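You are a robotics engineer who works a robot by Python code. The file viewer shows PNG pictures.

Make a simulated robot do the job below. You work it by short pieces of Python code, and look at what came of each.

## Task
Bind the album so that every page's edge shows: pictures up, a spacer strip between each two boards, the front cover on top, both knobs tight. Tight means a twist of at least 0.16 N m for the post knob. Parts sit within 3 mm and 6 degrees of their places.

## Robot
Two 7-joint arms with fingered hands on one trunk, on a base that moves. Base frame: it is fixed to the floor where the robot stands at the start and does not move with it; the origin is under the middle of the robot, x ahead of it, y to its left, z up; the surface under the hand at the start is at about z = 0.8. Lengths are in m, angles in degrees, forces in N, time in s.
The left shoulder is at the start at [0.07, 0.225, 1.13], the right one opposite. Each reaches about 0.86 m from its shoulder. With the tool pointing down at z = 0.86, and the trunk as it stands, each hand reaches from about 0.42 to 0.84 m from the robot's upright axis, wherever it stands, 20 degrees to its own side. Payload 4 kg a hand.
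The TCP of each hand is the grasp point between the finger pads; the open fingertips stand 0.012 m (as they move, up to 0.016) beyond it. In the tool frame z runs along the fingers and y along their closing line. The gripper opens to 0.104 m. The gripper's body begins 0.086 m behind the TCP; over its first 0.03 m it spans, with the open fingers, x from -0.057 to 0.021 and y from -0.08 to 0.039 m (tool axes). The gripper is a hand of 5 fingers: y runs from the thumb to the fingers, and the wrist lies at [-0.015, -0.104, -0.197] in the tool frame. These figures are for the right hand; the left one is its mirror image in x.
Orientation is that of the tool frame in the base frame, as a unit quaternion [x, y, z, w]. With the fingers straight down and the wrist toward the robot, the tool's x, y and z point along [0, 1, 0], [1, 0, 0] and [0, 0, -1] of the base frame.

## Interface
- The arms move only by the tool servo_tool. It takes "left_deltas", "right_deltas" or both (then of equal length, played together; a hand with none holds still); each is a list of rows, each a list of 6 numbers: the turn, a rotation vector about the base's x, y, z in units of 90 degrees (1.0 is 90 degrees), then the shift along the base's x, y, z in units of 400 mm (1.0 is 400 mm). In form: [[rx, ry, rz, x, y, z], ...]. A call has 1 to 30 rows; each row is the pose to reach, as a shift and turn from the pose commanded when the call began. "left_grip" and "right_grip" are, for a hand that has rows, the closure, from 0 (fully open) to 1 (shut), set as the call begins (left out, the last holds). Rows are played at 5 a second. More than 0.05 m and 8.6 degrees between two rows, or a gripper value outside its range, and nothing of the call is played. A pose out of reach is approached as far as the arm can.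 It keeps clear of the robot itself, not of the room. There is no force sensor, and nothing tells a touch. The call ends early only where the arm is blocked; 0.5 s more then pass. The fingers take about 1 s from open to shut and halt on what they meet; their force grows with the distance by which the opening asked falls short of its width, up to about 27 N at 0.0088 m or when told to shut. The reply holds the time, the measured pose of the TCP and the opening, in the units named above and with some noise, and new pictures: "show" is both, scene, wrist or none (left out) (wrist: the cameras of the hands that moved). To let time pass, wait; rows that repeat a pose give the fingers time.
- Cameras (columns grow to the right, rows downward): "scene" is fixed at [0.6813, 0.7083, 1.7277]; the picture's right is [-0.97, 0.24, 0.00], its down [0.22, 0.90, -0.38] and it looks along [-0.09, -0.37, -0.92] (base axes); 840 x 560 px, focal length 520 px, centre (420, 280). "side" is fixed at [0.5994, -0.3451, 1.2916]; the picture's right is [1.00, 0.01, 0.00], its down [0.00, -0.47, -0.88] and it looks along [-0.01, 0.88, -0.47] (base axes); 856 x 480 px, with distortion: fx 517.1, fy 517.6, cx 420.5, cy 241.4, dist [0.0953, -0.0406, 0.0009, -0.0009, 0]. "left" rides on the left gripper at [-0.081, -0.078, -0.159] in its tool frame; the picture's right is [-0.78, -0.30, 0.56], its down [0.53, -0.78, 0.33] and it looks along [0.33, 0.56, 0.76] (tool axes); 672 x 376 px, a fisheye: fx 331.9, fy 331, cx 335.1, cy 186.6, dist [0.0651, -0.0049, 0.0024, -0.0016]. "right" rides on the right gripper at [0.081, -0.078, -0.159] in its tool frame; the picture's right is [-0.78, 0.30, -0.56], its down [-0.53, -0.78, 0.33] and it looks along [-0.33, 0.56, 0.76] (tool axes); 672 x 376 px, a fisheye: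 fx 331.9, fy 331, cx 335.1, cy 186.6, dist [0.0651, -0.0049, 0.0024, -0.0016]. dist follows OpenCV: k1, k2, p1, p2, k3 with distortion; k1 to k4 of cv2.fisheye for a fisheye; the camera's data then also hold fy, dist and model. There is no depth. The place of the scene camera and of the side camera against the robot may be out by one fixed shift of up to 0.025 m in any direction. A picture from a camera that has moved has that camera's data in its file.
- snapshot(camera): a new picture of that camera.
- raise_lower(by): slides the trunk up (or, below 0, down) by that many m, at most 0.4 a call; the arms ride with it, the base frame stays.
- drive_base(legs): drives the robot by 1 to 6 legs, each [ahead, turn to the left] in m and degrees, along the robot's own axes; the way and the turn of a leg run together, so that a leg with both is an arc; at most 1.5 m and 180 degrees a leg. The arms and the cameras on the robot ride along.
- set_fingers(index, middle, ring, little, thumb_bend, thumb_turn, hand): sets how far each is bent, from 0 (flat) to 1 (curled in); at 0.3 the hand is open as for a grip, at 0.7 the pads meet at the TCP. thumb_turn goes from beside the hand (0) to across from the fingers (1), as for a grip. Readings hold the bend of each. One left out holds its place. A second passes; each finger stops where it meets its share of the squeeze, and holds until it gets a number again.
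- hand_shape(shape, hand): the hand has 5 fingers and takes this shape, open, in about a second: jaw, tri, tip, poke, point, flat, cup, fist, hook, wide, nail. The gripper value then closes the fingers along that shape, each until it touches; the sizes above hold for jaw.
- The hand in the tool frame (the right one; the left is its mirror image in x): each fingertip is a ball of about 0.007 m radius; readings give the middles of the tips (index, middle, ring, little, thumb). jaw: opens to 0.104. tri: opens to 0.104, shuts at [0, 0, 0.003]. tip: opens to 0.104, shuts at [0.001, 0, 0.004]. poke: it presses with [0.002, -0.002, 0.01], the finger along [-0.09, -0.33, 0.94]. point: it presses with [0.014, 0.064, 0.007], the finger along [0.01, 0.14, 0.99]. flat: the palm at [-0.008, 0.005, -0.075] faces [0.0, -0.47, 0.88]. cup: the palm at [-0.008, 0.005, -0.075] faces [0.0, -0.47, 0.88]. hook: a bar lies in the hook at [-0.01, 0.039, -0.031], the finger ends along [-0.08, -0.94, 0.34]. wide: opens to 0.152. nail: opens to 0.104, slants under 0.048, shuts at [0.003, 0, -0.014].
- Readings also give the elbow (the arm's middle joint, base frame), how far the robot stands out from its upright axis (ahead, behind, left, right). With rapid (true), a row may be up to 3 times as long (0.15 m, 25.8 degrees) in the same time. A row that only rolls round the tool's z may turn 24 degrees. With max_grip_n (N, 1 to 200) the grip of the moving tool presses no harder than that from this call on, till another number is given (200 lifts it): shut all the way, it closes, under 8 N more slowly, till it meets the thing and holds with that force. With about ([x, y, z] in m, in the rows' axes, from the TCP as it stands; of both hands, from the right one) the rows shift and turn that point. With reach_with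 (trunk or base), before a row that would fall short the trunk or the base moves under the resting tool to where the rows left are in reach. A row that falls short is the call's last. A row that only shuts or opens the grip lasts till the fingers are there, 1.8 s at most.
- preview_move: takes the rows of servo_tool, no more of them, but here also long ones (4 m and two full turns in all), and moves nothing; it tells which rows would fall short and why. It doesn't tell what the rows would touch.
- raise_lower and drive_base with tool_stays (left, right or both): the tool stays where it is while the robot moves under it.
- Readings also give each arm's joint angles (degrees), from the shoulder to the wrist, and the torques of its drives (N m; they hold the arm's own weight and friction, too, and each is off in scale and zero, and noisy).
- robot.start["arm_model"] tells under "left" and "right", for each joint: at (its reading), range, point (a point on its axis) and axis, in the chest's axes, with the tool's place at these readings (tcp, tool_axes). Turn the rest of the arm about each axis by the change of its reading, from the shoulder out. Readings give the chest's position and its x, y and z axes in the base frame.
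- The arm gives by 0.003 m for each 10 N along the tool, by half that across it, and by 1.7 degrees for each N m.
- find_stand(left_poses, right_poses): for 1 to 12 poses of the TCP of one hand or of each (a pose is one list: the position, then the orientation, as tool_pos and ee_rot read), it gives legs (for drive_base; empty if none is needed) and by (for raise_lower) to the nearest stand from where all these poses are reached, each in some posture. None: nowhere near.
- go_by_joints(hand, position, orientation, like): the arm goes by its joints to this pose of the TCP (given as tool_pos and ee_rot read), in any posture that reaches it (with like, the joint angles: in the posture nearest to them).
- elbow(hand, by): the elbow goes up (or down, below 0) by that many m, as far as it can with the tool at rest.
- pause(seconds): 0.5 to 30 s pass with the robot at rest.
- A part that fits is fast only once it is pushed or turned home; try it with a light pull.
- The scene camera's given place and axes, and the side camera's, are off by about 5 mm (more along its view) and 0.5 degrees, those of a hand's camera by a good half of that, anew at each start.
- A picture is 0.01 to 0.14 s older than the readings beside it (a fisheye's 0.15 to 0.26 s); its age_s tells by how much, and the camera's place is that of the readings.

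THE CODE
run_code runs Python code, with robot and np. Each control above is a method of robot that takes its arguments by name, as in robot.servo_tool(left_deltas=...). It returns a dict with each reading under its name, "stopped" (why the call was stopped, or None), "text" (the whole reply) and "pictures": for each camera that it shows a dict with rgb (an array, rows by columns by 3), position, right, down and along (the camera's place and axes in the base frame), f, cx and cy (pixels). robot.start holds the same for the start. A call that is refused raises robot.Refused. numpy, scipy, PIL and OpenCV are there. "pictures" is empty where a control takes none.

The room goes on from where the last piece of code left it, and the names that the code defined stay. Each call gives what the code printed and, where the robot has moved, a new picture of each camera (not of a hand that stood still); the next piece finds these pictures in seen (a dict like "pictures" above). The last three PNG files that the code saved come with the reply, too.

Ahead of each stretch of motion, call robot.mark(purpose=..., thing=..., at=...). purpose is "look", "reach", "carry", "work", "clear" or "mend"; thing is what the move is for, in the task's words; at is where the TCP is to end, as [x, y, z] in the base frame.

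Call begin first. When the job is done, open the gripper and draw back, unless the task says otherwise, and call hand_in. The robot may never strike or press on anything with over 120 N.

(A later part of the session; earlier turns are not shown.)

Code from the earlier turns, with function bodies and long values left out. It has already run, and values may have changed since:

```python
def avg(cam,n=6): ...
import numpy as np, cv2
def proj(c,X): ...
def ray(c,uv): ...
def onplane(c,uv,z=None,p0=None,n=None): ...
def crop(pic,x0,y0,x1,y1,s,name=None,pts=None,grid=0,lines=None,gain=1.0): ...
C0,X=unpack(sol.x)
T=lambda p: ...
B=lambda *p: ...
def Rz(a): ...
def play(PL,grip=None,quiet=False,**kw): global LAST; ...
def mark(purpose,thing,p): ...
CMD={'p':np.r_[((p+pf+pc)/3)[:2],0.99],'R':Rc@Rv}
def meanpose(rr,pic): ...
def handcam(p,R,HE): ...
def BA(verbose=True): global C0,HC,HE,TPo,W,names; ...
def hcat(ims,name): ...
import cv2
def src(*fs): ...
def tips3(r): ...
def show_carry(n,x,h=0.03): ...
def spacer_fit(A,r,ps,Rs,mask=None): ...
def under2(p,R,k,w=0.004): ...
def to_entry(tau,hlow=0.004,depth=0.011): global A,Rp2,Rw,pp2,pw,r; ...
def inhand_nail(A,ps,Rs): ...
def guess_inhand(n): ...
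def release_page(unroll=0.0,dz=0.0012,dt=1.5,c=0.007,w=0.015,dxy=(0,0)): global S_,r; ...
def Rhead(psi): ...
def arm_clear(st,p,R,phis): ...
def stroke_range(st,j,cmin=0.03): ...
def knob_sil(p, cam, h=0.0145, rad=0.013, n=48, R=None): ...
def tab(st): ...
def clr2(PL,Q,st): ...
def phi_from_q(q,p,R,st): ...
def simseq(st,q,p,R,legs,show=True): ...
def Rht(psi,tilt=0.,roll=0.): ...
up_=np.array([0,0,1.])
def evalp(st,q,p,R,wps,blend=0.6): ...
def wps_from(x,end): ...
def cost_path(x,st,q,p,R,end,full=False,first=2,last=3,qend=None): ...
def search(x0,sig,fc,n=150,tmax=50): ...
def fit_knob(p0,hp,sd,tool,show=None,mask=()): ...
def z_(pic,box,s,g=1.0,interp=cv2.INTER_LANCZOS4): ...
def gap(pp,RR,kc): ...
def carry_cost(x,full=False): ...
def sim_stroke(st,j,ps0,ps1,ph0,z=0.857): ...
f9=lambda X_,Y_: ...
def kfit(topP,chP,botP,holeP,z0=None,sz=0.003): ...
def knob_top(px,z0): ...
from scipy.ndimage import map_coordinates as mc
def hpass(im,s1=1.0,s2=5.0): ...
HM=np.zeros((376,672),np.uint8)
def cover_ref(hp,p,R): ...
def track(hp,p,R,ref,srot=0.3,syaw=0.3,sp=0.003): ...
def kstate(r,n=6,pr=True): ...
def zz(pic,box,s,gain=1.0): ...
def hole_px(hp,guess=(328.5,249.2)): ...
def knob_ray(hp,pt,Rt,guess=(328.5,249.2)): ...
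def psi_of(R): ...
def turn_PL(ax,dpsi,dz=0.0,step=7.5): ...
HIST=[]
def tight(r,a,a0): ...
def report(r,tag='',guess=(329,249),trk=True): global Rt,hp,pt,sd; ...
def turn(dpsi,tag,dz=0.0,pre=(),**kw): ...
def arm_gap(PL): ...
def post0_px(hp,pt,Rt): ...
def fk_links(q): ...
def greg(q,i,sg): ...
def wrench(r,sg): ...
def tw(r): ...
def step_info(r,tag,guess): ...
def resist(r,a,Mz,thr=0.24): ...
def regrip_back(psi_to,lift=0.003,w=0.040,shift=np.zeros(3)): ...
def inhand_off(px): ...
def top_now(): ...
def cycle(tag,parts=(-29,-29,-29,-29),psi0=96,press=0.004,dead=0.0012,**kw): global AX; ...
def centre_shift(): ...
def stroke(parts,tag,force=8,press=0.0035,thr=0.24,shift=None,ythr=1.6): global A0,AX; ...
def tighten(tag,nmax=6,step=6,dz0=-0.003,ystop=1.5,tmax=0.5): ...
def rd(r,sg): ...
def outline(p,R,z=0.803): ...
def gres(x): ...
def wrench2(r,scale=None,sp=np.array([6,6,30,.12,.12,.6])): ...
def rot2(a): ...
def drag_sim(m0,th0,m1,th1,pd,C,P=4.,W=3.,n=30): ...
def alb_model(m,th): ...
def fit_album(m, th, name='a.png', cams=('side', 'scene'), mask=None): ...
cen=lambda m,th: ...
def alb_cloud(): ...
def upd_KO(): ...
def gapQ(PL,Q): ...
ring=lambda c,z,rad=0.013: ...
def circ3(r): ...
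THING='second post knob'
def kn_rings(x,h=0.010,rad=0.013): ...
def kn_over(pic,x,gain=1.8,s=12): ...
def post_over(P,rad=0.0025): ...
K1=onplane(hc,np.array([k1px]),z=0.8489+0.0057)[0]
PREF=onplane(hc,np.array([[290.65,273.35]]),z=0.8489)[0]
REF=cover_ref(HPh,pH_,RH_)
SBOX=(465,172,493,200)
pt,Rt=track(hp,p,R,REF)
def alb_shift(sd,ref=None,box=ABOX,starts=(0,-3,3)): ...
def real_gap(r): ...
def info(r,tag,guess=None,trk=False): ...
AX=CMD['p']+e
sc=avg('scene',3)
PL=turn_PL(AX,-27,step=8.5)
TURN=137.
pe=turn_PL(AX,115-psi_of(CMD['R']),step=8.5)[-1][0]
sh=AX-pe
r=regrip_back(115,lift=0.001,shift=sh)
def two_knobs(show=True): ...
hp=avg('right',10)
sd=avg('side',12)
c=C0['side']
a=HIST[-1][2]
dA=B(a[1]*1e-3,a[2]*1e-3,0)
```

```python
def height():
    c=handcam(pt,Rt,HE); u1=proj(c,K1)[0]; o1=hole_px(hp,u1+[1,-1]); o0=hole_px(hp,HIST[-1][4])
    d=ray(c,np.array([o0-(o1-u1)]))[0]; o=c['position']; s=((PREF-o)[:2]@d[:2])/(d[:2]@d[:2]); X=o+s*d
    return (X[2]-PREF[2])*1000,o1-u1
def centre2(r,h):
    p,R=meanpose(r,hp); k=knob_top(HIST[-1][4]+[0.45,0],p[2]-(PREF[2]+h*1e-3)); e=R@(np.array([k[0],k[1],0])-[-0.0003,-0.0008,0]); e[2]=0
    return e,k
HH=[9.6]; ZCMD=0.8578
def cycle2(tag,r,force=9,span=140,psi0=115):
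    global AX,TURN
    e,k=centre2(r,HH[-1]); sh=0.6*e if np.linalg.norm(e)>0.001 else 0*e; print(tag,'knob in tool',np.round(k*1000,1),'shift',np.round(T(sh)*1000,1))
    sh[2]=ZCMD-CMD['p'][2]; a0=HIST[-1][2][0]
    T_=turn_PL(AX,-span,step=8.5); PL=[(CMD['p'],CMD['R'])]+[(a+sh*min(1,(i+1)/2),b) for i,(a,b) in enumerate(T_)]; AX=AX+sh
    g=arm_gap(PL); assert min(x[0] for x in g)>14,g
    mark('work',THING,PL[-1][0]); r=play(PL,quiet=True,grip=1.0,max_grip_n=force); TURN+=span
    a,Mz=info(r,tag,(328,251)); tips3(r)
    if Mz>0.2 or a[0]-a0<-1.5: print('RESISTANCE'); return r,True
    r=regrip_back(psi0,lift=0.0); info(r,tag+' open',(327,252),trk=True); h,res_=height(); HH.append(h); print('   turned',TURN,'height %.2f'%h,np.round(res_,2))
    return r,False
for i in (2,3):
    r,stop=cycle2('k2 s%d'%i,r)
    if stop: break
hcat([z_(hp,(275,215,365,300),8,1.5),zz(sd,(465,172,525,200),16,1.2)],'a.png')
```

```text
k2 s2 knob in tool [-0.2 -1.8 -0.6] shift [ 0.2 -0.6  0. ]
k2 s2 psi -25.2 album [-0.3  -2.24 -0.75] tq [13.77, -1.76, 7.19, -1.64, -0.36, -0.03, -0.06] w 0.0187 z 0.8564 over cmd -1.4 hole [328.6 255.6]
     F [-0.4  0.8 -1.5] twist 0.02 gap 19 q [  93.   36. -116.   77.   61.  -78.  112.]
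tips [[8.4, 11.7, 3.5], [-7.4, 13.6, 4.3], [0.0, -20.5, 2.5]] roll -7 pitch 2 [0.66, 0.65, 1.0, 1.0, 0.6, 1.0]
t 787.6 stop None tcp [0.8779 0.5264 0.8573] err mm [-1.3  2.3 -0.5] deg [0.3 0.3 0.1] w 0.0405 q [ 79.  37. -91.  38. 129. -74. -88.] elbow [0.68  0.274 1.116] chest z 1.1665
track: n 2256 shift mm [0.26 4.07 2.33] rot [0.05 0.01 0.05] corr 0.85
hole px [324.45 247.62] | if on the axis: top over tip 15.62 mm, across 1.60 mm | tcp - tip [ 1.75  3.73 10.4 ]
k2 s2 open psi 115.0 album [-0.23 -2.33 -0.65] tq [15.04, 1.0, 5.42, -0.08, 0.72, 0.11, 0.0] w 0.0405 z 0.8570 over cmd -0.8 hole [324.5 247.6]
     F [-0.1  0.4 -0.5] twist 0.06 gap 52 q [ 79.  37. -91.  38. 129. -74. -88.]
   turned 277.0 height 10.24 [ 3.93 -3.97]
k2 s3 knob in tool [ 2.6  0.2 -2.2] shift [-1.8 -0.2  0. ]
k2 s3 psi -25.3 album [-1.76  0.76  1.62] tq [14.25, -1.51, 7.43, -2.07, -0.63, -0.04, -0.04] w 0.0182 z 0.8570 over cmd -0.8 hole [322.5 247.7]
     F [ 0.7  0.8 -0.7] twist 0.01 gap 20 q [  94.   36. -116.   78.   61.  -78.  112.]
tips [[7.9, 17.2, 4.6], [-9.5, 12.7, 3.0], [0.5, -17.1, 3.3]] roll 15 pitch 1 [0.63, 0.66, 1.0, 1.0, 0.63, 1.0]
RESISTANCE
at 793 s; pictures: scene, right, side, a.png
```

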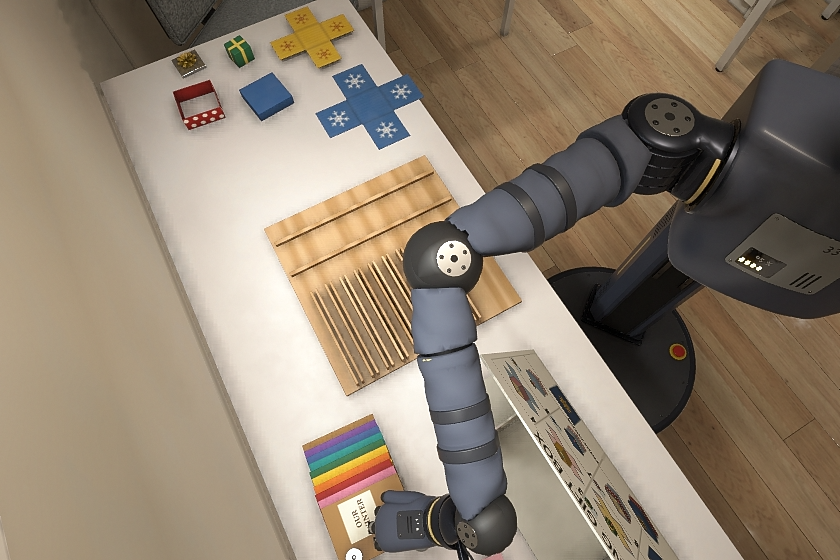

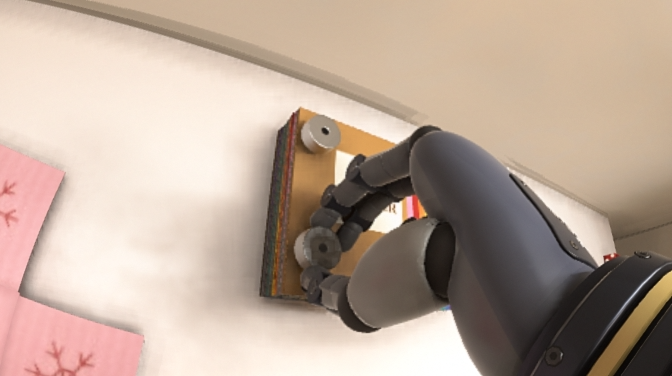

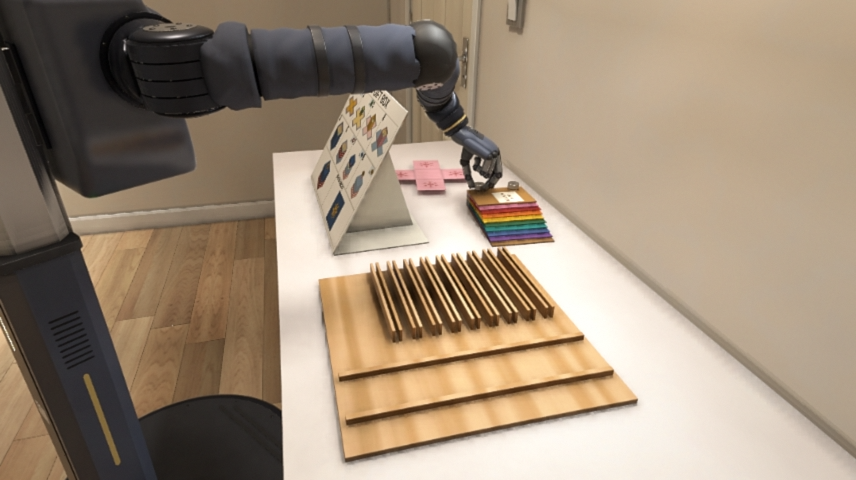

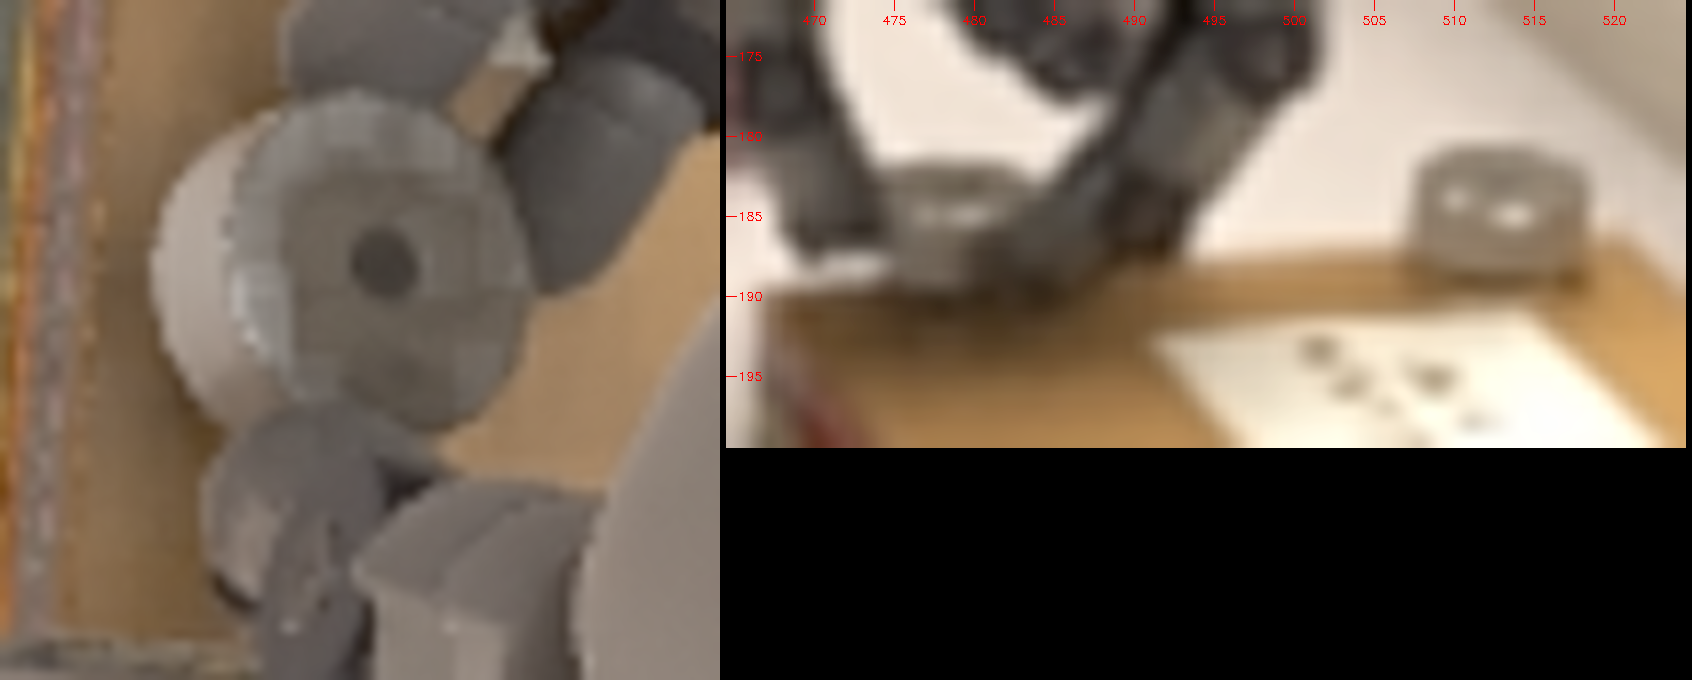

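```python
def hpred(): return max(9.7-(TURN-137)*0.8/360,5.7)
def ktool(r):
    p,R=meanpose(r,hp); k=knob_top(HIST[-1][4]+[0.45,0],p[2]-(PREF[2]+hpred()*1e-3)); e=R@np.array([k[0],k[1],0]); e[2]=0; return k,e
def side_h(sd,a):
    # top edge of both knobs against the light table, in the side picture
    g=sd['rgbf'].mean(2); c=C0['side']; out=[]; dA=B(a[1]*1e-3,a[2]*1e-3,0)
    for X in (PREF+dA+hpred()*1e-3*up_,PREF+dA+Rz(a[0])@(K1-PREF)):
        rr=proj(c,ring(X,0)); i=rr[:,1].argmin(); u0,v0=proj(c,X)[0][0],rr[i,1]
        vs=np.arange(v0-2.5,v0+2.0,0.1); pr=np.mean([mc(g,[vs,np.full(len(vs),u0+du)],order=3) for du in (0,0.75,1.5)],0); hi=pr[:6].mean(); lo=pr[-8:].mean()
        out.append(v0-(vs[0]+0.1*np.clip((pr-lo)/(hi-lo),0,1).sum()))
    return hpred()+(out[0]-out[1])*2.4,np.round(out,2)
OPEN=[]
def back2(tag,r,psi0=115):
    k,e=ktool(r); tgt=CMD['p']+e+B(0.0003,-0.0002,0)-Rhead(psi0)@np.array([-0.0002,-0.0008,0]); tgt[2]=ZCMD
    pe=turn_PL(AX,psi0-psi_of(CMD['R']),step=8.5)[-1][0]; mark('work',THING,tgt)
    r=regrip_back(psi0,lift=0.0,shift=tgt-pe); info(r,tag+' open',(327,252)); global sd; sd=avg('side',10)
    k2,_=ktool(r); h,o=side_h(sd,HIST[-1][2]); OPEN.append((TURN,hp,sd,r,HIST[-1][2]))
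    print('   knob in tool: gripped',np.round(k*1000,1),'open',np.round(k2*1000,1),'| turned',TURN,'height: expected %.2f side %.2f'%(hpred(),h),o); return r
def turn2(tag,r,parts=(140,),force=9,thr=0.2,ythr=2.0,press=0.0):
    global AX,TURN
    k,e=ktool(r); AX=CMD['p']+e
    g=arm_gap(turn_PL(AX,-sum(parts),step=8.5)); assert min(x[0] for x in g)>14,g
    mark('work',THING,CMD['p']-press*up_)
    for i,dps in enumerate(parts):
        a0=HIST[-1][2][0]; T_=turn_PL(AX,-dps,step=8.5,dz=-press if i==0 else 0)
        r=play([(CMD['p'],CMD['R'])]+T_,quiet=True,grip=1.0,max_grip_n=force) if i==0 else play(T_,quiet=True)
        TURN+=dps; a,Mz=info(r,tag,(328,251))
        if Mz>thr or a[0]-a0<-ythr: print('RESISTANCE'); return r,True
    return r,False
r=back2('k2 s3',r)
r,stop=turn2('k2 s4',r)
if not stop: r=back2('k2 s4',r)
hcat([z_(hp,(275,215,365,300),8,1.5),zz(sd,(465,172,525,200),16,1.2)],'a.png')
```

```text
t 798.0 stop None tcp [0.8768 0.5297 0.8578] err mm [-1.7  2.6  0. ] deg [0.1 0.1 0.2] w 0.0392 q [ 80.  37. -91.  39. 128. -74. -87.] elbow [0.681 0.274 1.113] chest z 1.1644
k2 s3 open psi 115.2 album [-1.67  0.57  1.66] tq [15.06, 1.56, 5.43, 0.1, 0.7, 0.14, 0.0] w 0.0392 z 0.8574 over cmd -0.4 hole [326.3 255.9]
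     F [-0.1  0.2 -0.6] twist 0.08 gap 51 q [ 80.  37. -91.  39. 128. -74. -87.]
   knob in tool: gripped [ 3.1  0.  -1. ] open [-1.  -3.  -0.6] | turned 417.0 height: expected 9.08 side 8.98 [-0.62 -0.58]
k2 s4 psi -25.1 album [-2.34  3.44 -0.06] tq [13.83, -0.36, 7.24, -1.57, -0.6, -0.12, 0.0] w 0.0168 z 0.8571 over cmd -0.7 hole [327. 253.]
     F [-0.1  0.2 -0.8] twist 0.03 gap 23 q [  93.   35. -116.   76.   61.  -77.  111.]
t 808.4 stop None tcp [0.881  0.5266 0.8567] err mm [-1.2  1.9 -1.1] deg [ 0.2  0.1 -0.2] w 0.0381 q [ 79.  37. -90.  37. 129. -75. -88.] elbow [0.681 0.276 1.113] chest z 1.1649
k2 s4 open psi 114.8 album [-2.46  3.68 -0.15] tq [15.15, 1.75, 5.23, -0.08, 0.7, 0.13, -0.01] w 0.0381 z 0.8566 over cmd -1.2 hole [325.9 252.7]
     F [ 0.1 -0.  -0.4] twist 0.07 gap 51 q [ 79.  37. -90.  37. 129. -75. -88.]
   knob in tool: gripped [-0.9 -1.1 -0.5] open [ 0.1 -1.6 -1.1] | turned 557.0 height: expected 8.77 side 9.19 [-0.51 -0.69]
at 808 s; pictures: scene, right, side, a.png
```

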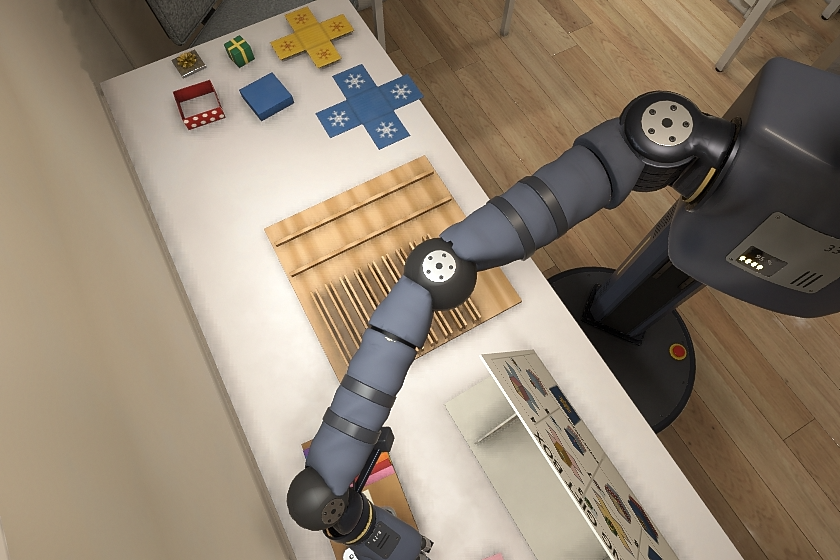

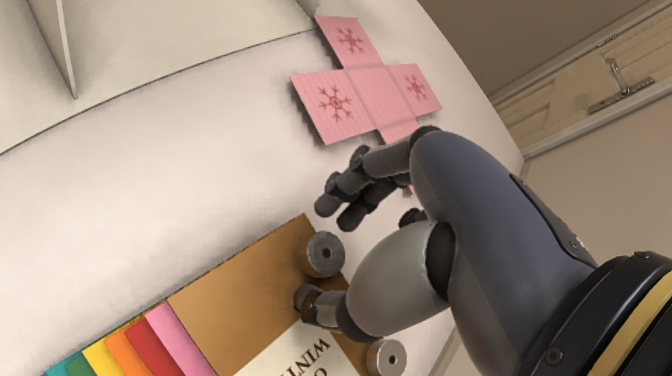

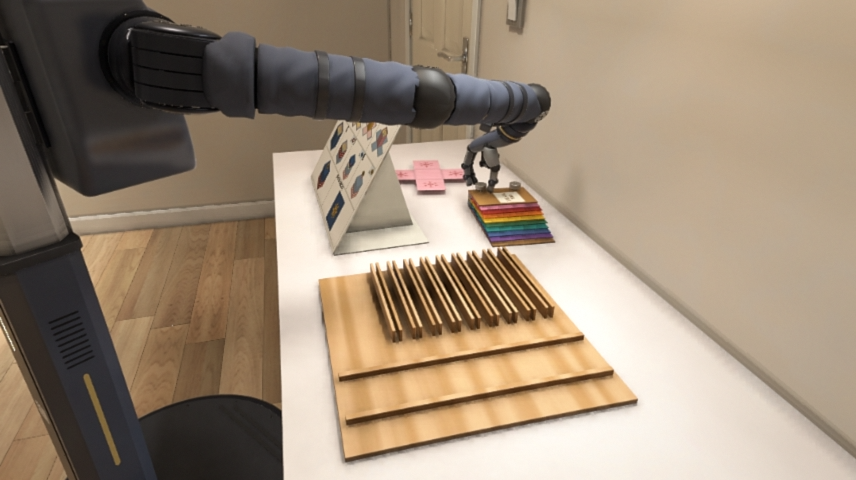

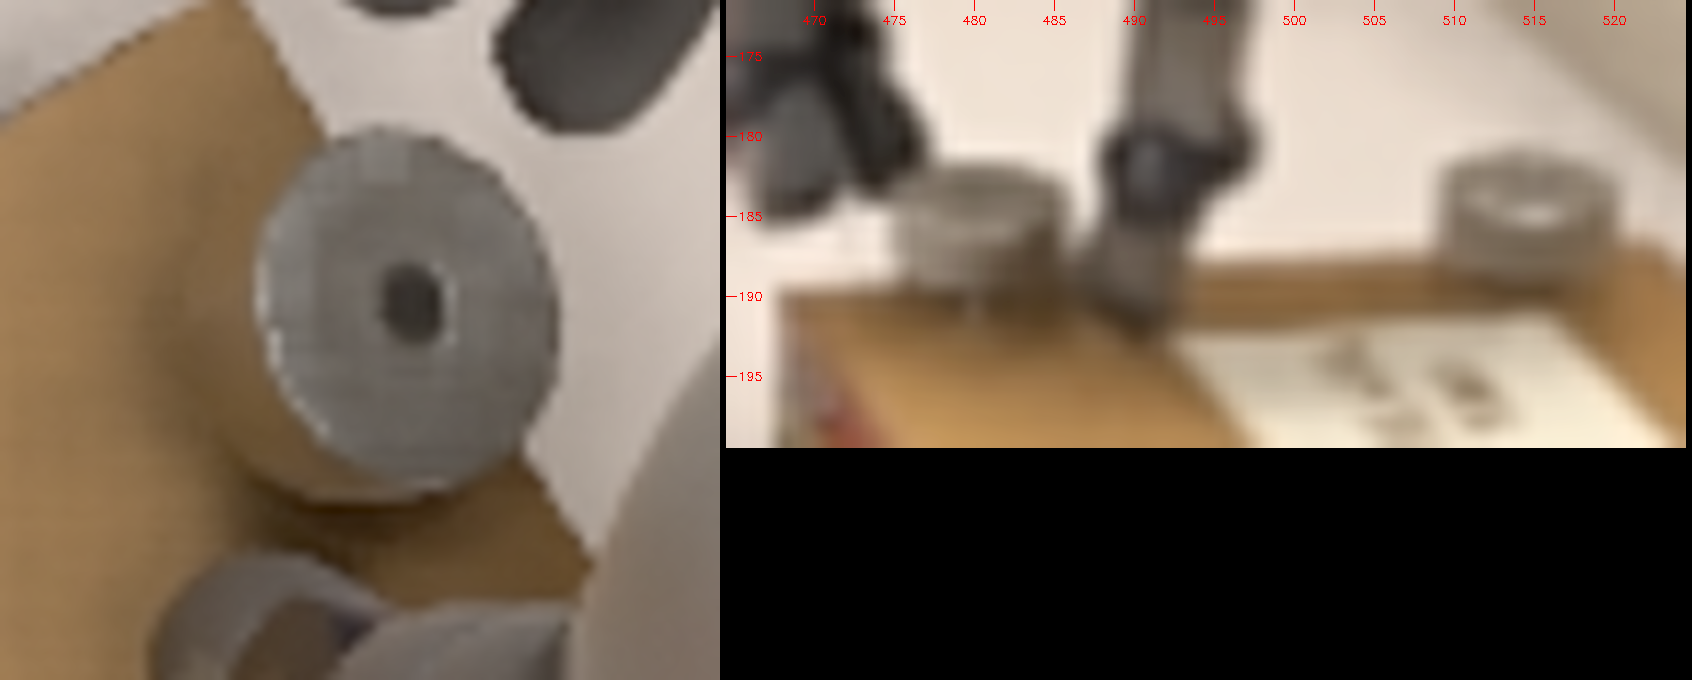

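```python
for i in (5,6,7):
    r,stop=turn2('k2 s%d'%i,r)
    if stop: break
    r=back2('k2 s%d'%i,r)
hcat([zz(o[2],(470,176,524,196),14,1.2) for o in (OPEN[0],OPEN[-1])],'a.png')
hcat([z_(o[1],(285,205,360,290),9,1.5) for o in (OPEN[0],OPEN[-1])],'b.png')
```

```text
k2 s5 psi -25.0 album [-3.29  6.23 -3.  ] tq [15.46, -0.2, 7.49, -1.76, -0.78, -0.2, -0.07] w 0.0165 z 0.8563 over cmd -1.5 hole [326.5 250.7]
     F [-0.3 -0.6  1.5] twist -0.08 gap 22 q [  94.   36. -117.   76.   62.  -77.  111.]
t 819.1 stop None tcp [0.8822 0.5252 0.857 ] err mm [-1.6  2.  -0.8] deg [ 0.2  0.1 -0.3] w 0.0387 q [ 79.  37. -90.  37. 128. -75. -88.] elbow [0.68  0.275 1.112] chest z 1.165
k2 s5 open psi 114.7 album [-3.49  6.91 -2.84] tq [15.2, 1.87, 5.37, -0.18, 0.74, 0.11, 0.0] w 0.0387 z 0.8573 over cmd -0.5 hole [325.4 255.8]
     F [ 0.1 -0.2  0. ] twist 0.08 gap 51 q [ 79.  37. -90.  37. 128. -75. -88.]
   knob in tool: gripped [ 0.2 -0.3 -1. ] open [-0.8 -3.  -0.1] | turned 697.0 height: expected 8.46 side 8.54 [-0.66 -0.69]
k2 s6 psi -24.9 album [-4.82 10.17 -4.66] tq [14.7, -0.63, 7.13, -1.37, -0.5, -0.02, -0.05] w 0.0158 z 0.8575 over cmd -0.3 hole [325.7 253.2]
     F [-0.5  0.2 -0.7] twist -0.05 gap 22 q [  93.   36. -115.   76.   61.  -77.  110.]
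t 829.4 stop None tcp [0.8864 0.5237 0.8569] err mm [-0.7  3.1 -0.9] deg [ 0.3  0.1 -0.3] w 0.0381 q [ 79.  36. -89.  34. 128. -76. -90.] elbow [0.676 0.282 1.113] chest z 1.1657
k2 s6 open psi 114.8 album [-4.92 10.6  -4.5 ] tq [15.28, 0.88, 4.98, 0.13, 0.73, 0.11, 0.0] w 0.0381 z 0.8564 over cmd -1.4 hole [325.9 253.6]
     F [-0.   0.6 -0.5] twist 0.05 gap 46 q [ 79.  36. -89.  34. 128. -76. -90.]
   knob in tool: gripped [-0.7 -1.2  0.4] open [-0.3 -1.9 -0.7] | turned 837.0 height: expected 8.14 side 8.71 [-0.62 -0.86]
k2 s7 psi -24.9 album [-5.25 10.62 -7.27] tq [14.7, -1.42, 7.76, -2.4, -0.64, -0.16, 0.02] w 0.0154 z 0.8568 over cmd -1.0 hole [327.6 253.4]
     F [-0.   0.5  1. ] twist 0.09 gap 26 q [  95.   36. -119.   76.   63.  -75.  111.]
t 839.5 stop None tcp [0.8858 0.5194 0.8563] err mm [-2.5  1.7 -1.5] deg [ 0.5  0.  -0.2] w 0.0392 q [ 80.  36. -91.  35. 130. -76. -90.] elbow [0.679 0.277 1.113] chest z 1.1645
k2 s7 open psi 114.8 album [-5.42 11.15 -6.82] tq [15.06, 0.67, 5.29, -0.73, 0.77, -0.03, -0.03] w 0.0392 z 0.8568 over cmd -1.0 hole [325.7 253. ]
     F [ 0.  -0.4  0.4] twist -0.01 gap 51 q [ 80.  36. -91.  35. 130. -76. -90.]
   knob in tool: gripped [-1.6 -0.9  0.1] open [-0.4 -1.3  0. ] | turned 977.0 height: expected 7.83 side 8.46 [-0.59 -0.85]
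at 839 s; pictures: scene, right, side, a.png, b.png
```

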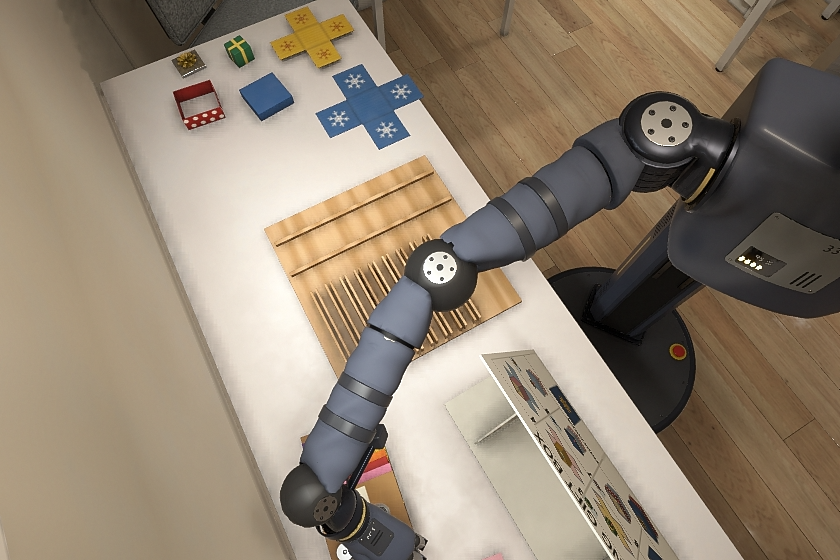

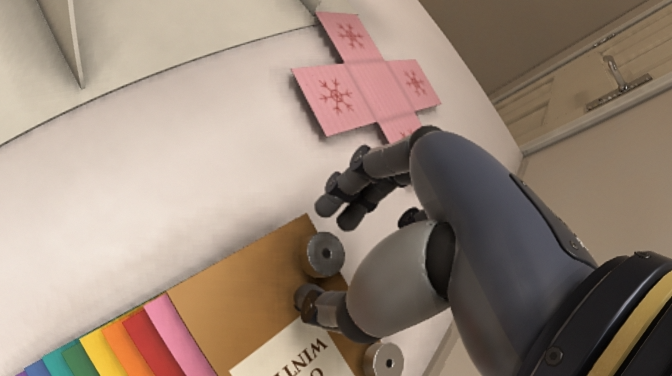

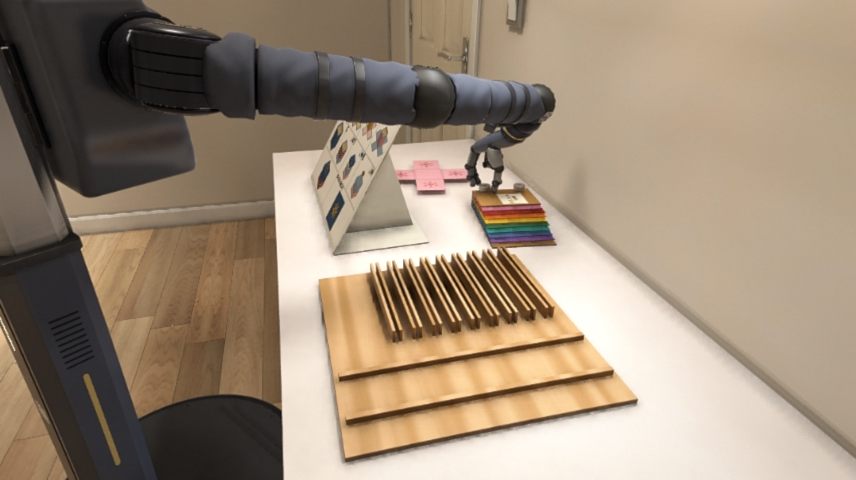

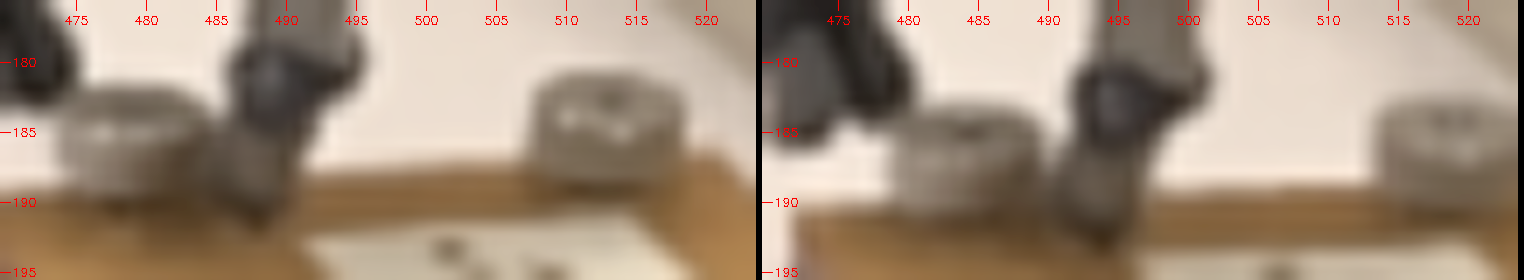

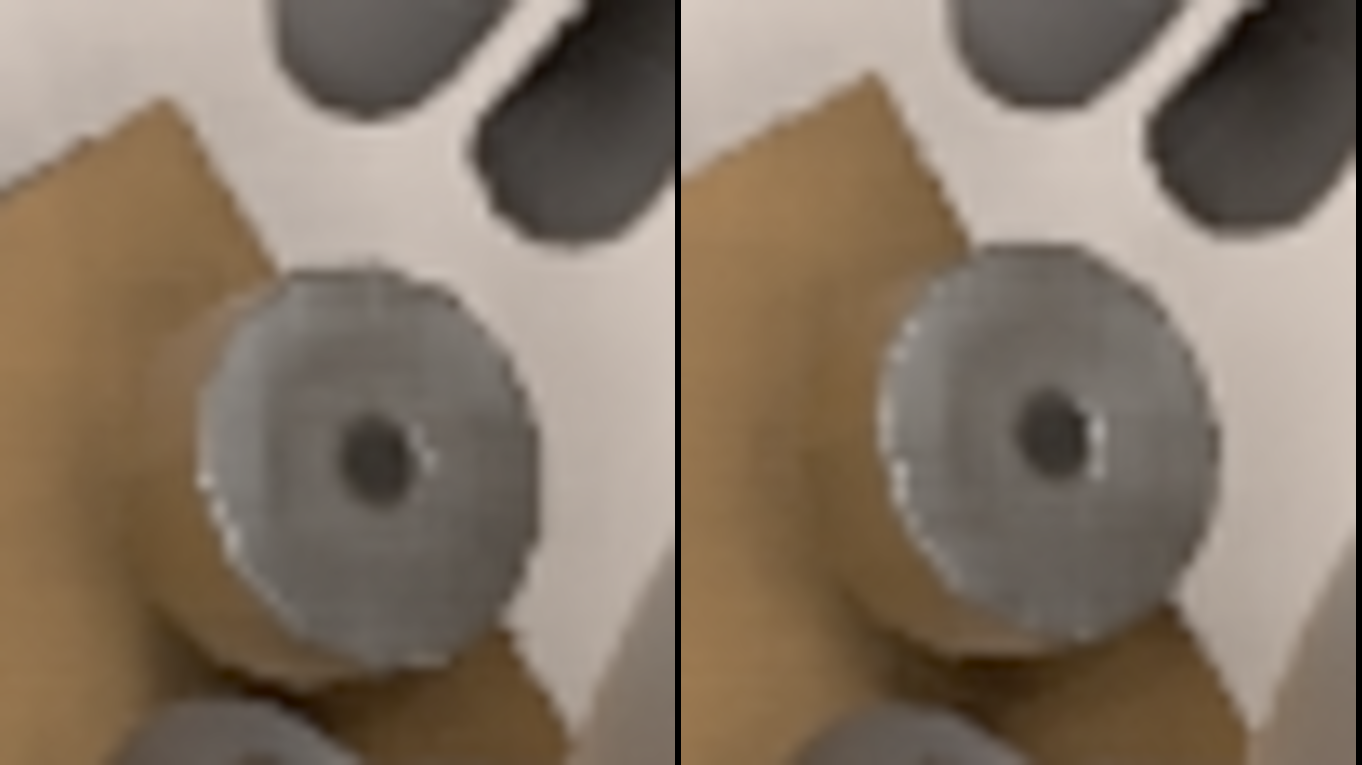

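```python
def alb_pose(o):
    p,R=meanpose(o[3],o[1]); a=o[4]; return PREF+Rz(-a[0])@(p-PREF-B(a[1]*1e-3,a[2]*1e-3,0)),Rz(-a[0])@R
def edge_pts(g,A,Bp,n=14,w=3.0):
    A=np.array(A,float);Bp=np.array(Bp,float); t=(Bp-A)/np.linalg.norm(Bp-A); nn=np.array([-t[1],t[0]]); out=[]
    for s in np.linspace(0,1,n):
        c=A+(Bp-A)*s
        for _ in range(2):
            ds=np.arange(-w,w+.01,.2); pr=np.mean([mc(g,(c+k*t+ds[:,None]*nn).T[::-1],order=1) for k in (-1,0,1)],0); gr=np.abs(np.gradient(pr)); gr=np.clip(gr-0.3*gr.max(),0,None); c=c+nn*(gr@ds)/gr.sum()
        out.append(c)
    return np.array(out)
o=OPEN[0]; im=o[1]['rgb'].copy(); im[HM>0]=im[HM>0]//2+np.array([60,0,0],np.uint8)
p_,R_=alb_pose(o); uv=proj(handcam(p_,R_,HE),REF['X']); 
for u,v in uv[::3]:
    if 0<=u<672 and 0<=v<376: im[int(v),int(u)]=(0,255,0)
hcat([crop(im,100,180,440,376,4.5,grid=20)],'a.png')
```

```text
at 839 s; pictures: a.png
```

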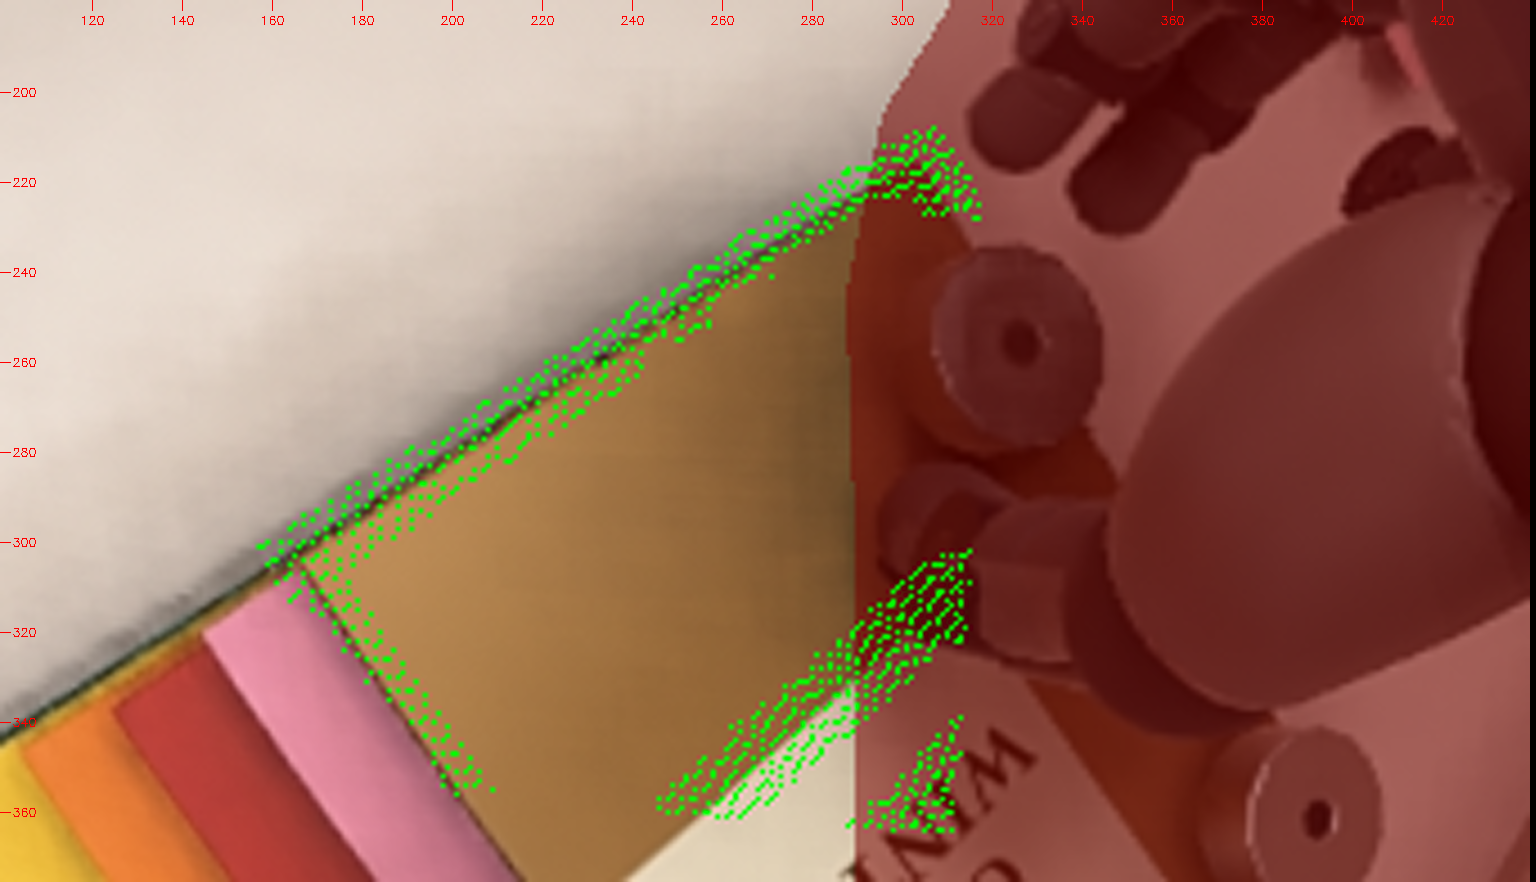

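```python
HMold=HM.copy(); M=np.zeros((376,672),np.uint8)
cv2.fillPoly(M,[np.array([[309,218],[309,150],[420,100],[672,100],[672,376],[358,376],[356,345],[330,334],[304,326],[288,308],[288,275],[294,240],[312,229],[322,222]])],1)
HM=M.astype(HMold.dtype)
o=OPEN[0]; p_,R_=alb_pose(o); REF2=cover_ref(o[1],p_,R_); print(len(REF2['X']))
def hand_h(o):
    p_,R_=alb_pose(o); pt_,Rt_=track(o[1],p_,R_,REF2,syaw=2.0,sp=0.002); c=handcam(pt_,Rt_,HE); out=[]
    for P_,g_ in ((PREF,(326,254)),(K1,proj(c,K1)[0])):
        try: px=hole_px(o[1],g_)
        except Exception: out+= [np.nan,np.nan]; continue
        d=ray(c,np.array([px]))[0]; o_=c['position']; s=((P_-o_)[:2]@d[:2])/(d[:2]@d[:2]); X=o_+s*d; n=np.array([-d[1],d[0],0])/np.hypot(d[0],d[1])
        out+=[(X[2]-PREF[2])*1000,(X-P_)@n*1000]
    return np.round(out,2)
for o in OPEN: print(o[0],hand_h(o))
```

```text
3403
track: n 3403 shift mm [0. 0. 0.] rot [0. 0. 0.] corr 1.00
417.0 [ 6.32 -0.63  4.31 -1.71]
track: n 3256 shift mm [ 0.48 -0.79  0.92] rot [-0.23  0.19 -0.02] corr 0.98
557.0 [ 6.17 -0.51  4.11 -1.62]
track: n 3392 shift mm [ 1.69 -1.39  1.47] rot [-0.23  0.09 -0.39] corr 0.98
697.0 [ 5.88 -0.54  4.22 -1.65]
track: n 3348 shift mm [ 1.62 -0.77  1.19] rot [-0.46  0.25 -0.5 ] corr 0.96
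837.0 [ 5.72 -0.34  4.28 -1.68]
track: n 3312 shift mm [ 2.71 -0.64  1.67] rot [-0.36  0.31 -0.36] corr 0.94
977.0 [ 5.32 -0.33  4.08 -1.57]
at 839 s; pictures: none, as the robot has not moved
```

```python
def hpred(): return max(8.35-(TURN-977)*0.8/360,5.7)
def turn2(tag,r,parts=(140,),force=9,thr=0.2,ythr=2.0,press=0.0,drift=(-0.003,0.0022)):
    global AX,TURN
    k,e=ktool(r); AX=CMD['p']+e
    g=arm_gap(turn_PL(AX,-sum(parts),step=8.5)); assert min(x[0] for x in g)>14,g
    mark('work',THING,CMD['p']-press*up_)
    for i,dps in enumerate(parts):
        a0=HIST[-1][2][0]; T_=turn_PL(AX,-dps,step=8.5,dz=-press if i==0 else 0); d=B(drift[0],drift[1],0)*dps/140
        T_=[(a+d*(j+1)/len(T_),b) for j,(a,b) in enumerate(T_)]; AX=AX+d
        r=play([(CMD['p'],CMD['R'])]+T_,quiet=True,grip=1.0,max_grip_n=force) if i==0 else play(T_,quiet=True)
        TURN+=dps; a,Mz=info(r,tag,(328,251))
        if Mz>thr or a[0]-a0<-ythr: print('RESISTANCE'); return r,True
    return r,False
for i in (8,9,10):
    r,stop=turn2('k2 s%d'%i,r)
    if stop: break
    r=back2('k2 s%d'%i,r); print('   hand',hand_h(OPEN[-1]))
hcat([z_(hp,(275,215,365,300),8,1.5),zz(sd,(470,172,530,200),16,1.2)],'a.png')
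```

```text
k2 s8 psi -25.2 album [-5.25  9.55 -7.7 ] tq [13.75, -1.63, 7.44, -1.51, -0.3, -0.14, -0.03] w 0.0176 z 0.8561 over cmd -1.7 hole [327.7 252.1]
     F [-1.4  0.6 -0.4] twist 0.08 gap 24 q [  93.   36. -116.   76.   61.  -76.  111.]
t 849.2 stop None tcp [0.8849 0.5192 0.8564] err mm [-1.5  1.2 -1.4] deg [0.3 0.  0.2] w 0.0403 q [ 78.  36. -88.  35. 127. -76. -90.] elbow [0.679 0.276 1.11 ] chest z 1.1693
k2 s8 open psi 115.1 album [-5.31  9.75 -7.32] tq [15.12, 0.97, 4.89, 0.28, 0.73, 0.1, 0.0] w 0.0403 z 0.8566 over cmd -1.2 hole [325.9 254.7]
     F [-0.2  0.7 -0.8] twist 0.05 gap 51 q [ 78.  36. -88.  35. 127. -76. -90.]
   knob in tool: gripped [-1.  -0.6 -0.9] open [-0.7 -2.3 -0.3] | turned 1117.0 height: expected 8.04 side 8.10 [-0.71 -0.73]
track: n 3347 shift mm [ 1.36 -0.68  1.44] rot [-0.38  0.27 -0.28] corr 0.94
   hand [ 5.   -0.36  4.15 -1.65]
k2 s9 psi -25.0 album [-5.18  6.75 -7.09] tq [14.03, -1.04, 7.29, -2.0, -0.51, -0.15, 0.0] w 0.0175 z 0.8561 over cmd -1.7 hole [327.4 254.8]
     F [ 0.1  0.3 -0.5] twist 0.09 gap 23 q [  92.   36. -116.   76.   60.  -77.  110.]
t 859.6 stop None tcp [0.8834 0.5211 0.8577] err mm [-1.4  3.2 -0.1] deg [ 0.4  0.2 -0.1] w 0.0414 q [ 80.  37. -92.  36. 130. -75. -89.] elbow [0.681 0.275 1.114] chest z 1.1654
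k2 s9 open psi 114.9 album [-5.35  7.38 -6.79] tq [15.07, 1.04, 5.18, -0.08, 0.71, 0.1, 0.0] w 0.0414 z 0.8570 over cmd -0.8 hole [322.5 253.7]
     F [-0.1  0.4 -0.6] twist 0.06 gap 53 q [ 80.  37. -92.  36. 130. -75. -89.]
   knob in tool: gripped [-1.5 -2.  -0.5] open [ 1.1 -2.5  0.4] | turned 1257.0 height: expected 7.73 side 7.44 [-0.78 -0.66]
track: n 3385 shift mm [ 2.67 -0.81  1.07] rot [-0.4   0.14 -0.51] corr 0.94
   hand [ 4.58 -0.33  4.11 -1.61]
k2 s10 psi -25.1 album [-4.95  4.5  -7.83] tq [14.25, -0.68, 7.22, -1.63, -0.32, -0.25, 0.0] w 0.019 z 0.8571 over cmd -0.7 hole [323.3 253.6]
     F [-1.4 -0.4  0.2] twist 0.09 gap 24 q [  94.   36. -118.   78.   62.  -76.  112.]
t 869.8 stop None tcp [0.8814 0.5187 0.857 ] err mm [-0.4  1.7 -0.8] deg [0.  0.  0.2] w 0.0405 q [ 79.  38. -90.  38. 128. -75. -88.] elbow [0.679 0.268 1.114] chest z 1.1668
k2 s10 open psi 115.1 album [-4.94  4.69 -7.57] tq [14.33, 1.65, 6.07, 0.0, 0.86, 0.12, -0.06] w 0.0405 z 0.8570 over cmd -0.8 hole [324.6 252.7]
     F [ 0.1  0.4 -0. ] twist 0.01 gap 56 q [ 79.  38. -90.  38. 128. -75. -88.]
   knob in tool: gripped [ 0.5 -2.   0.8] open [-0.  -1.2  0.7] | turned 1397.0 height: expected 7.42 side 7.13 [-0.72 -0.6 ]
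track: n 3277 shift mm [ 1.24 -1.21  1.36] rot [-0.32  0.26 -0.47] corr 0.95
   hand [ 4.36 -0.44  4.07 -1.59]
at 870 s; pictures: scene, right, side, a.png
```

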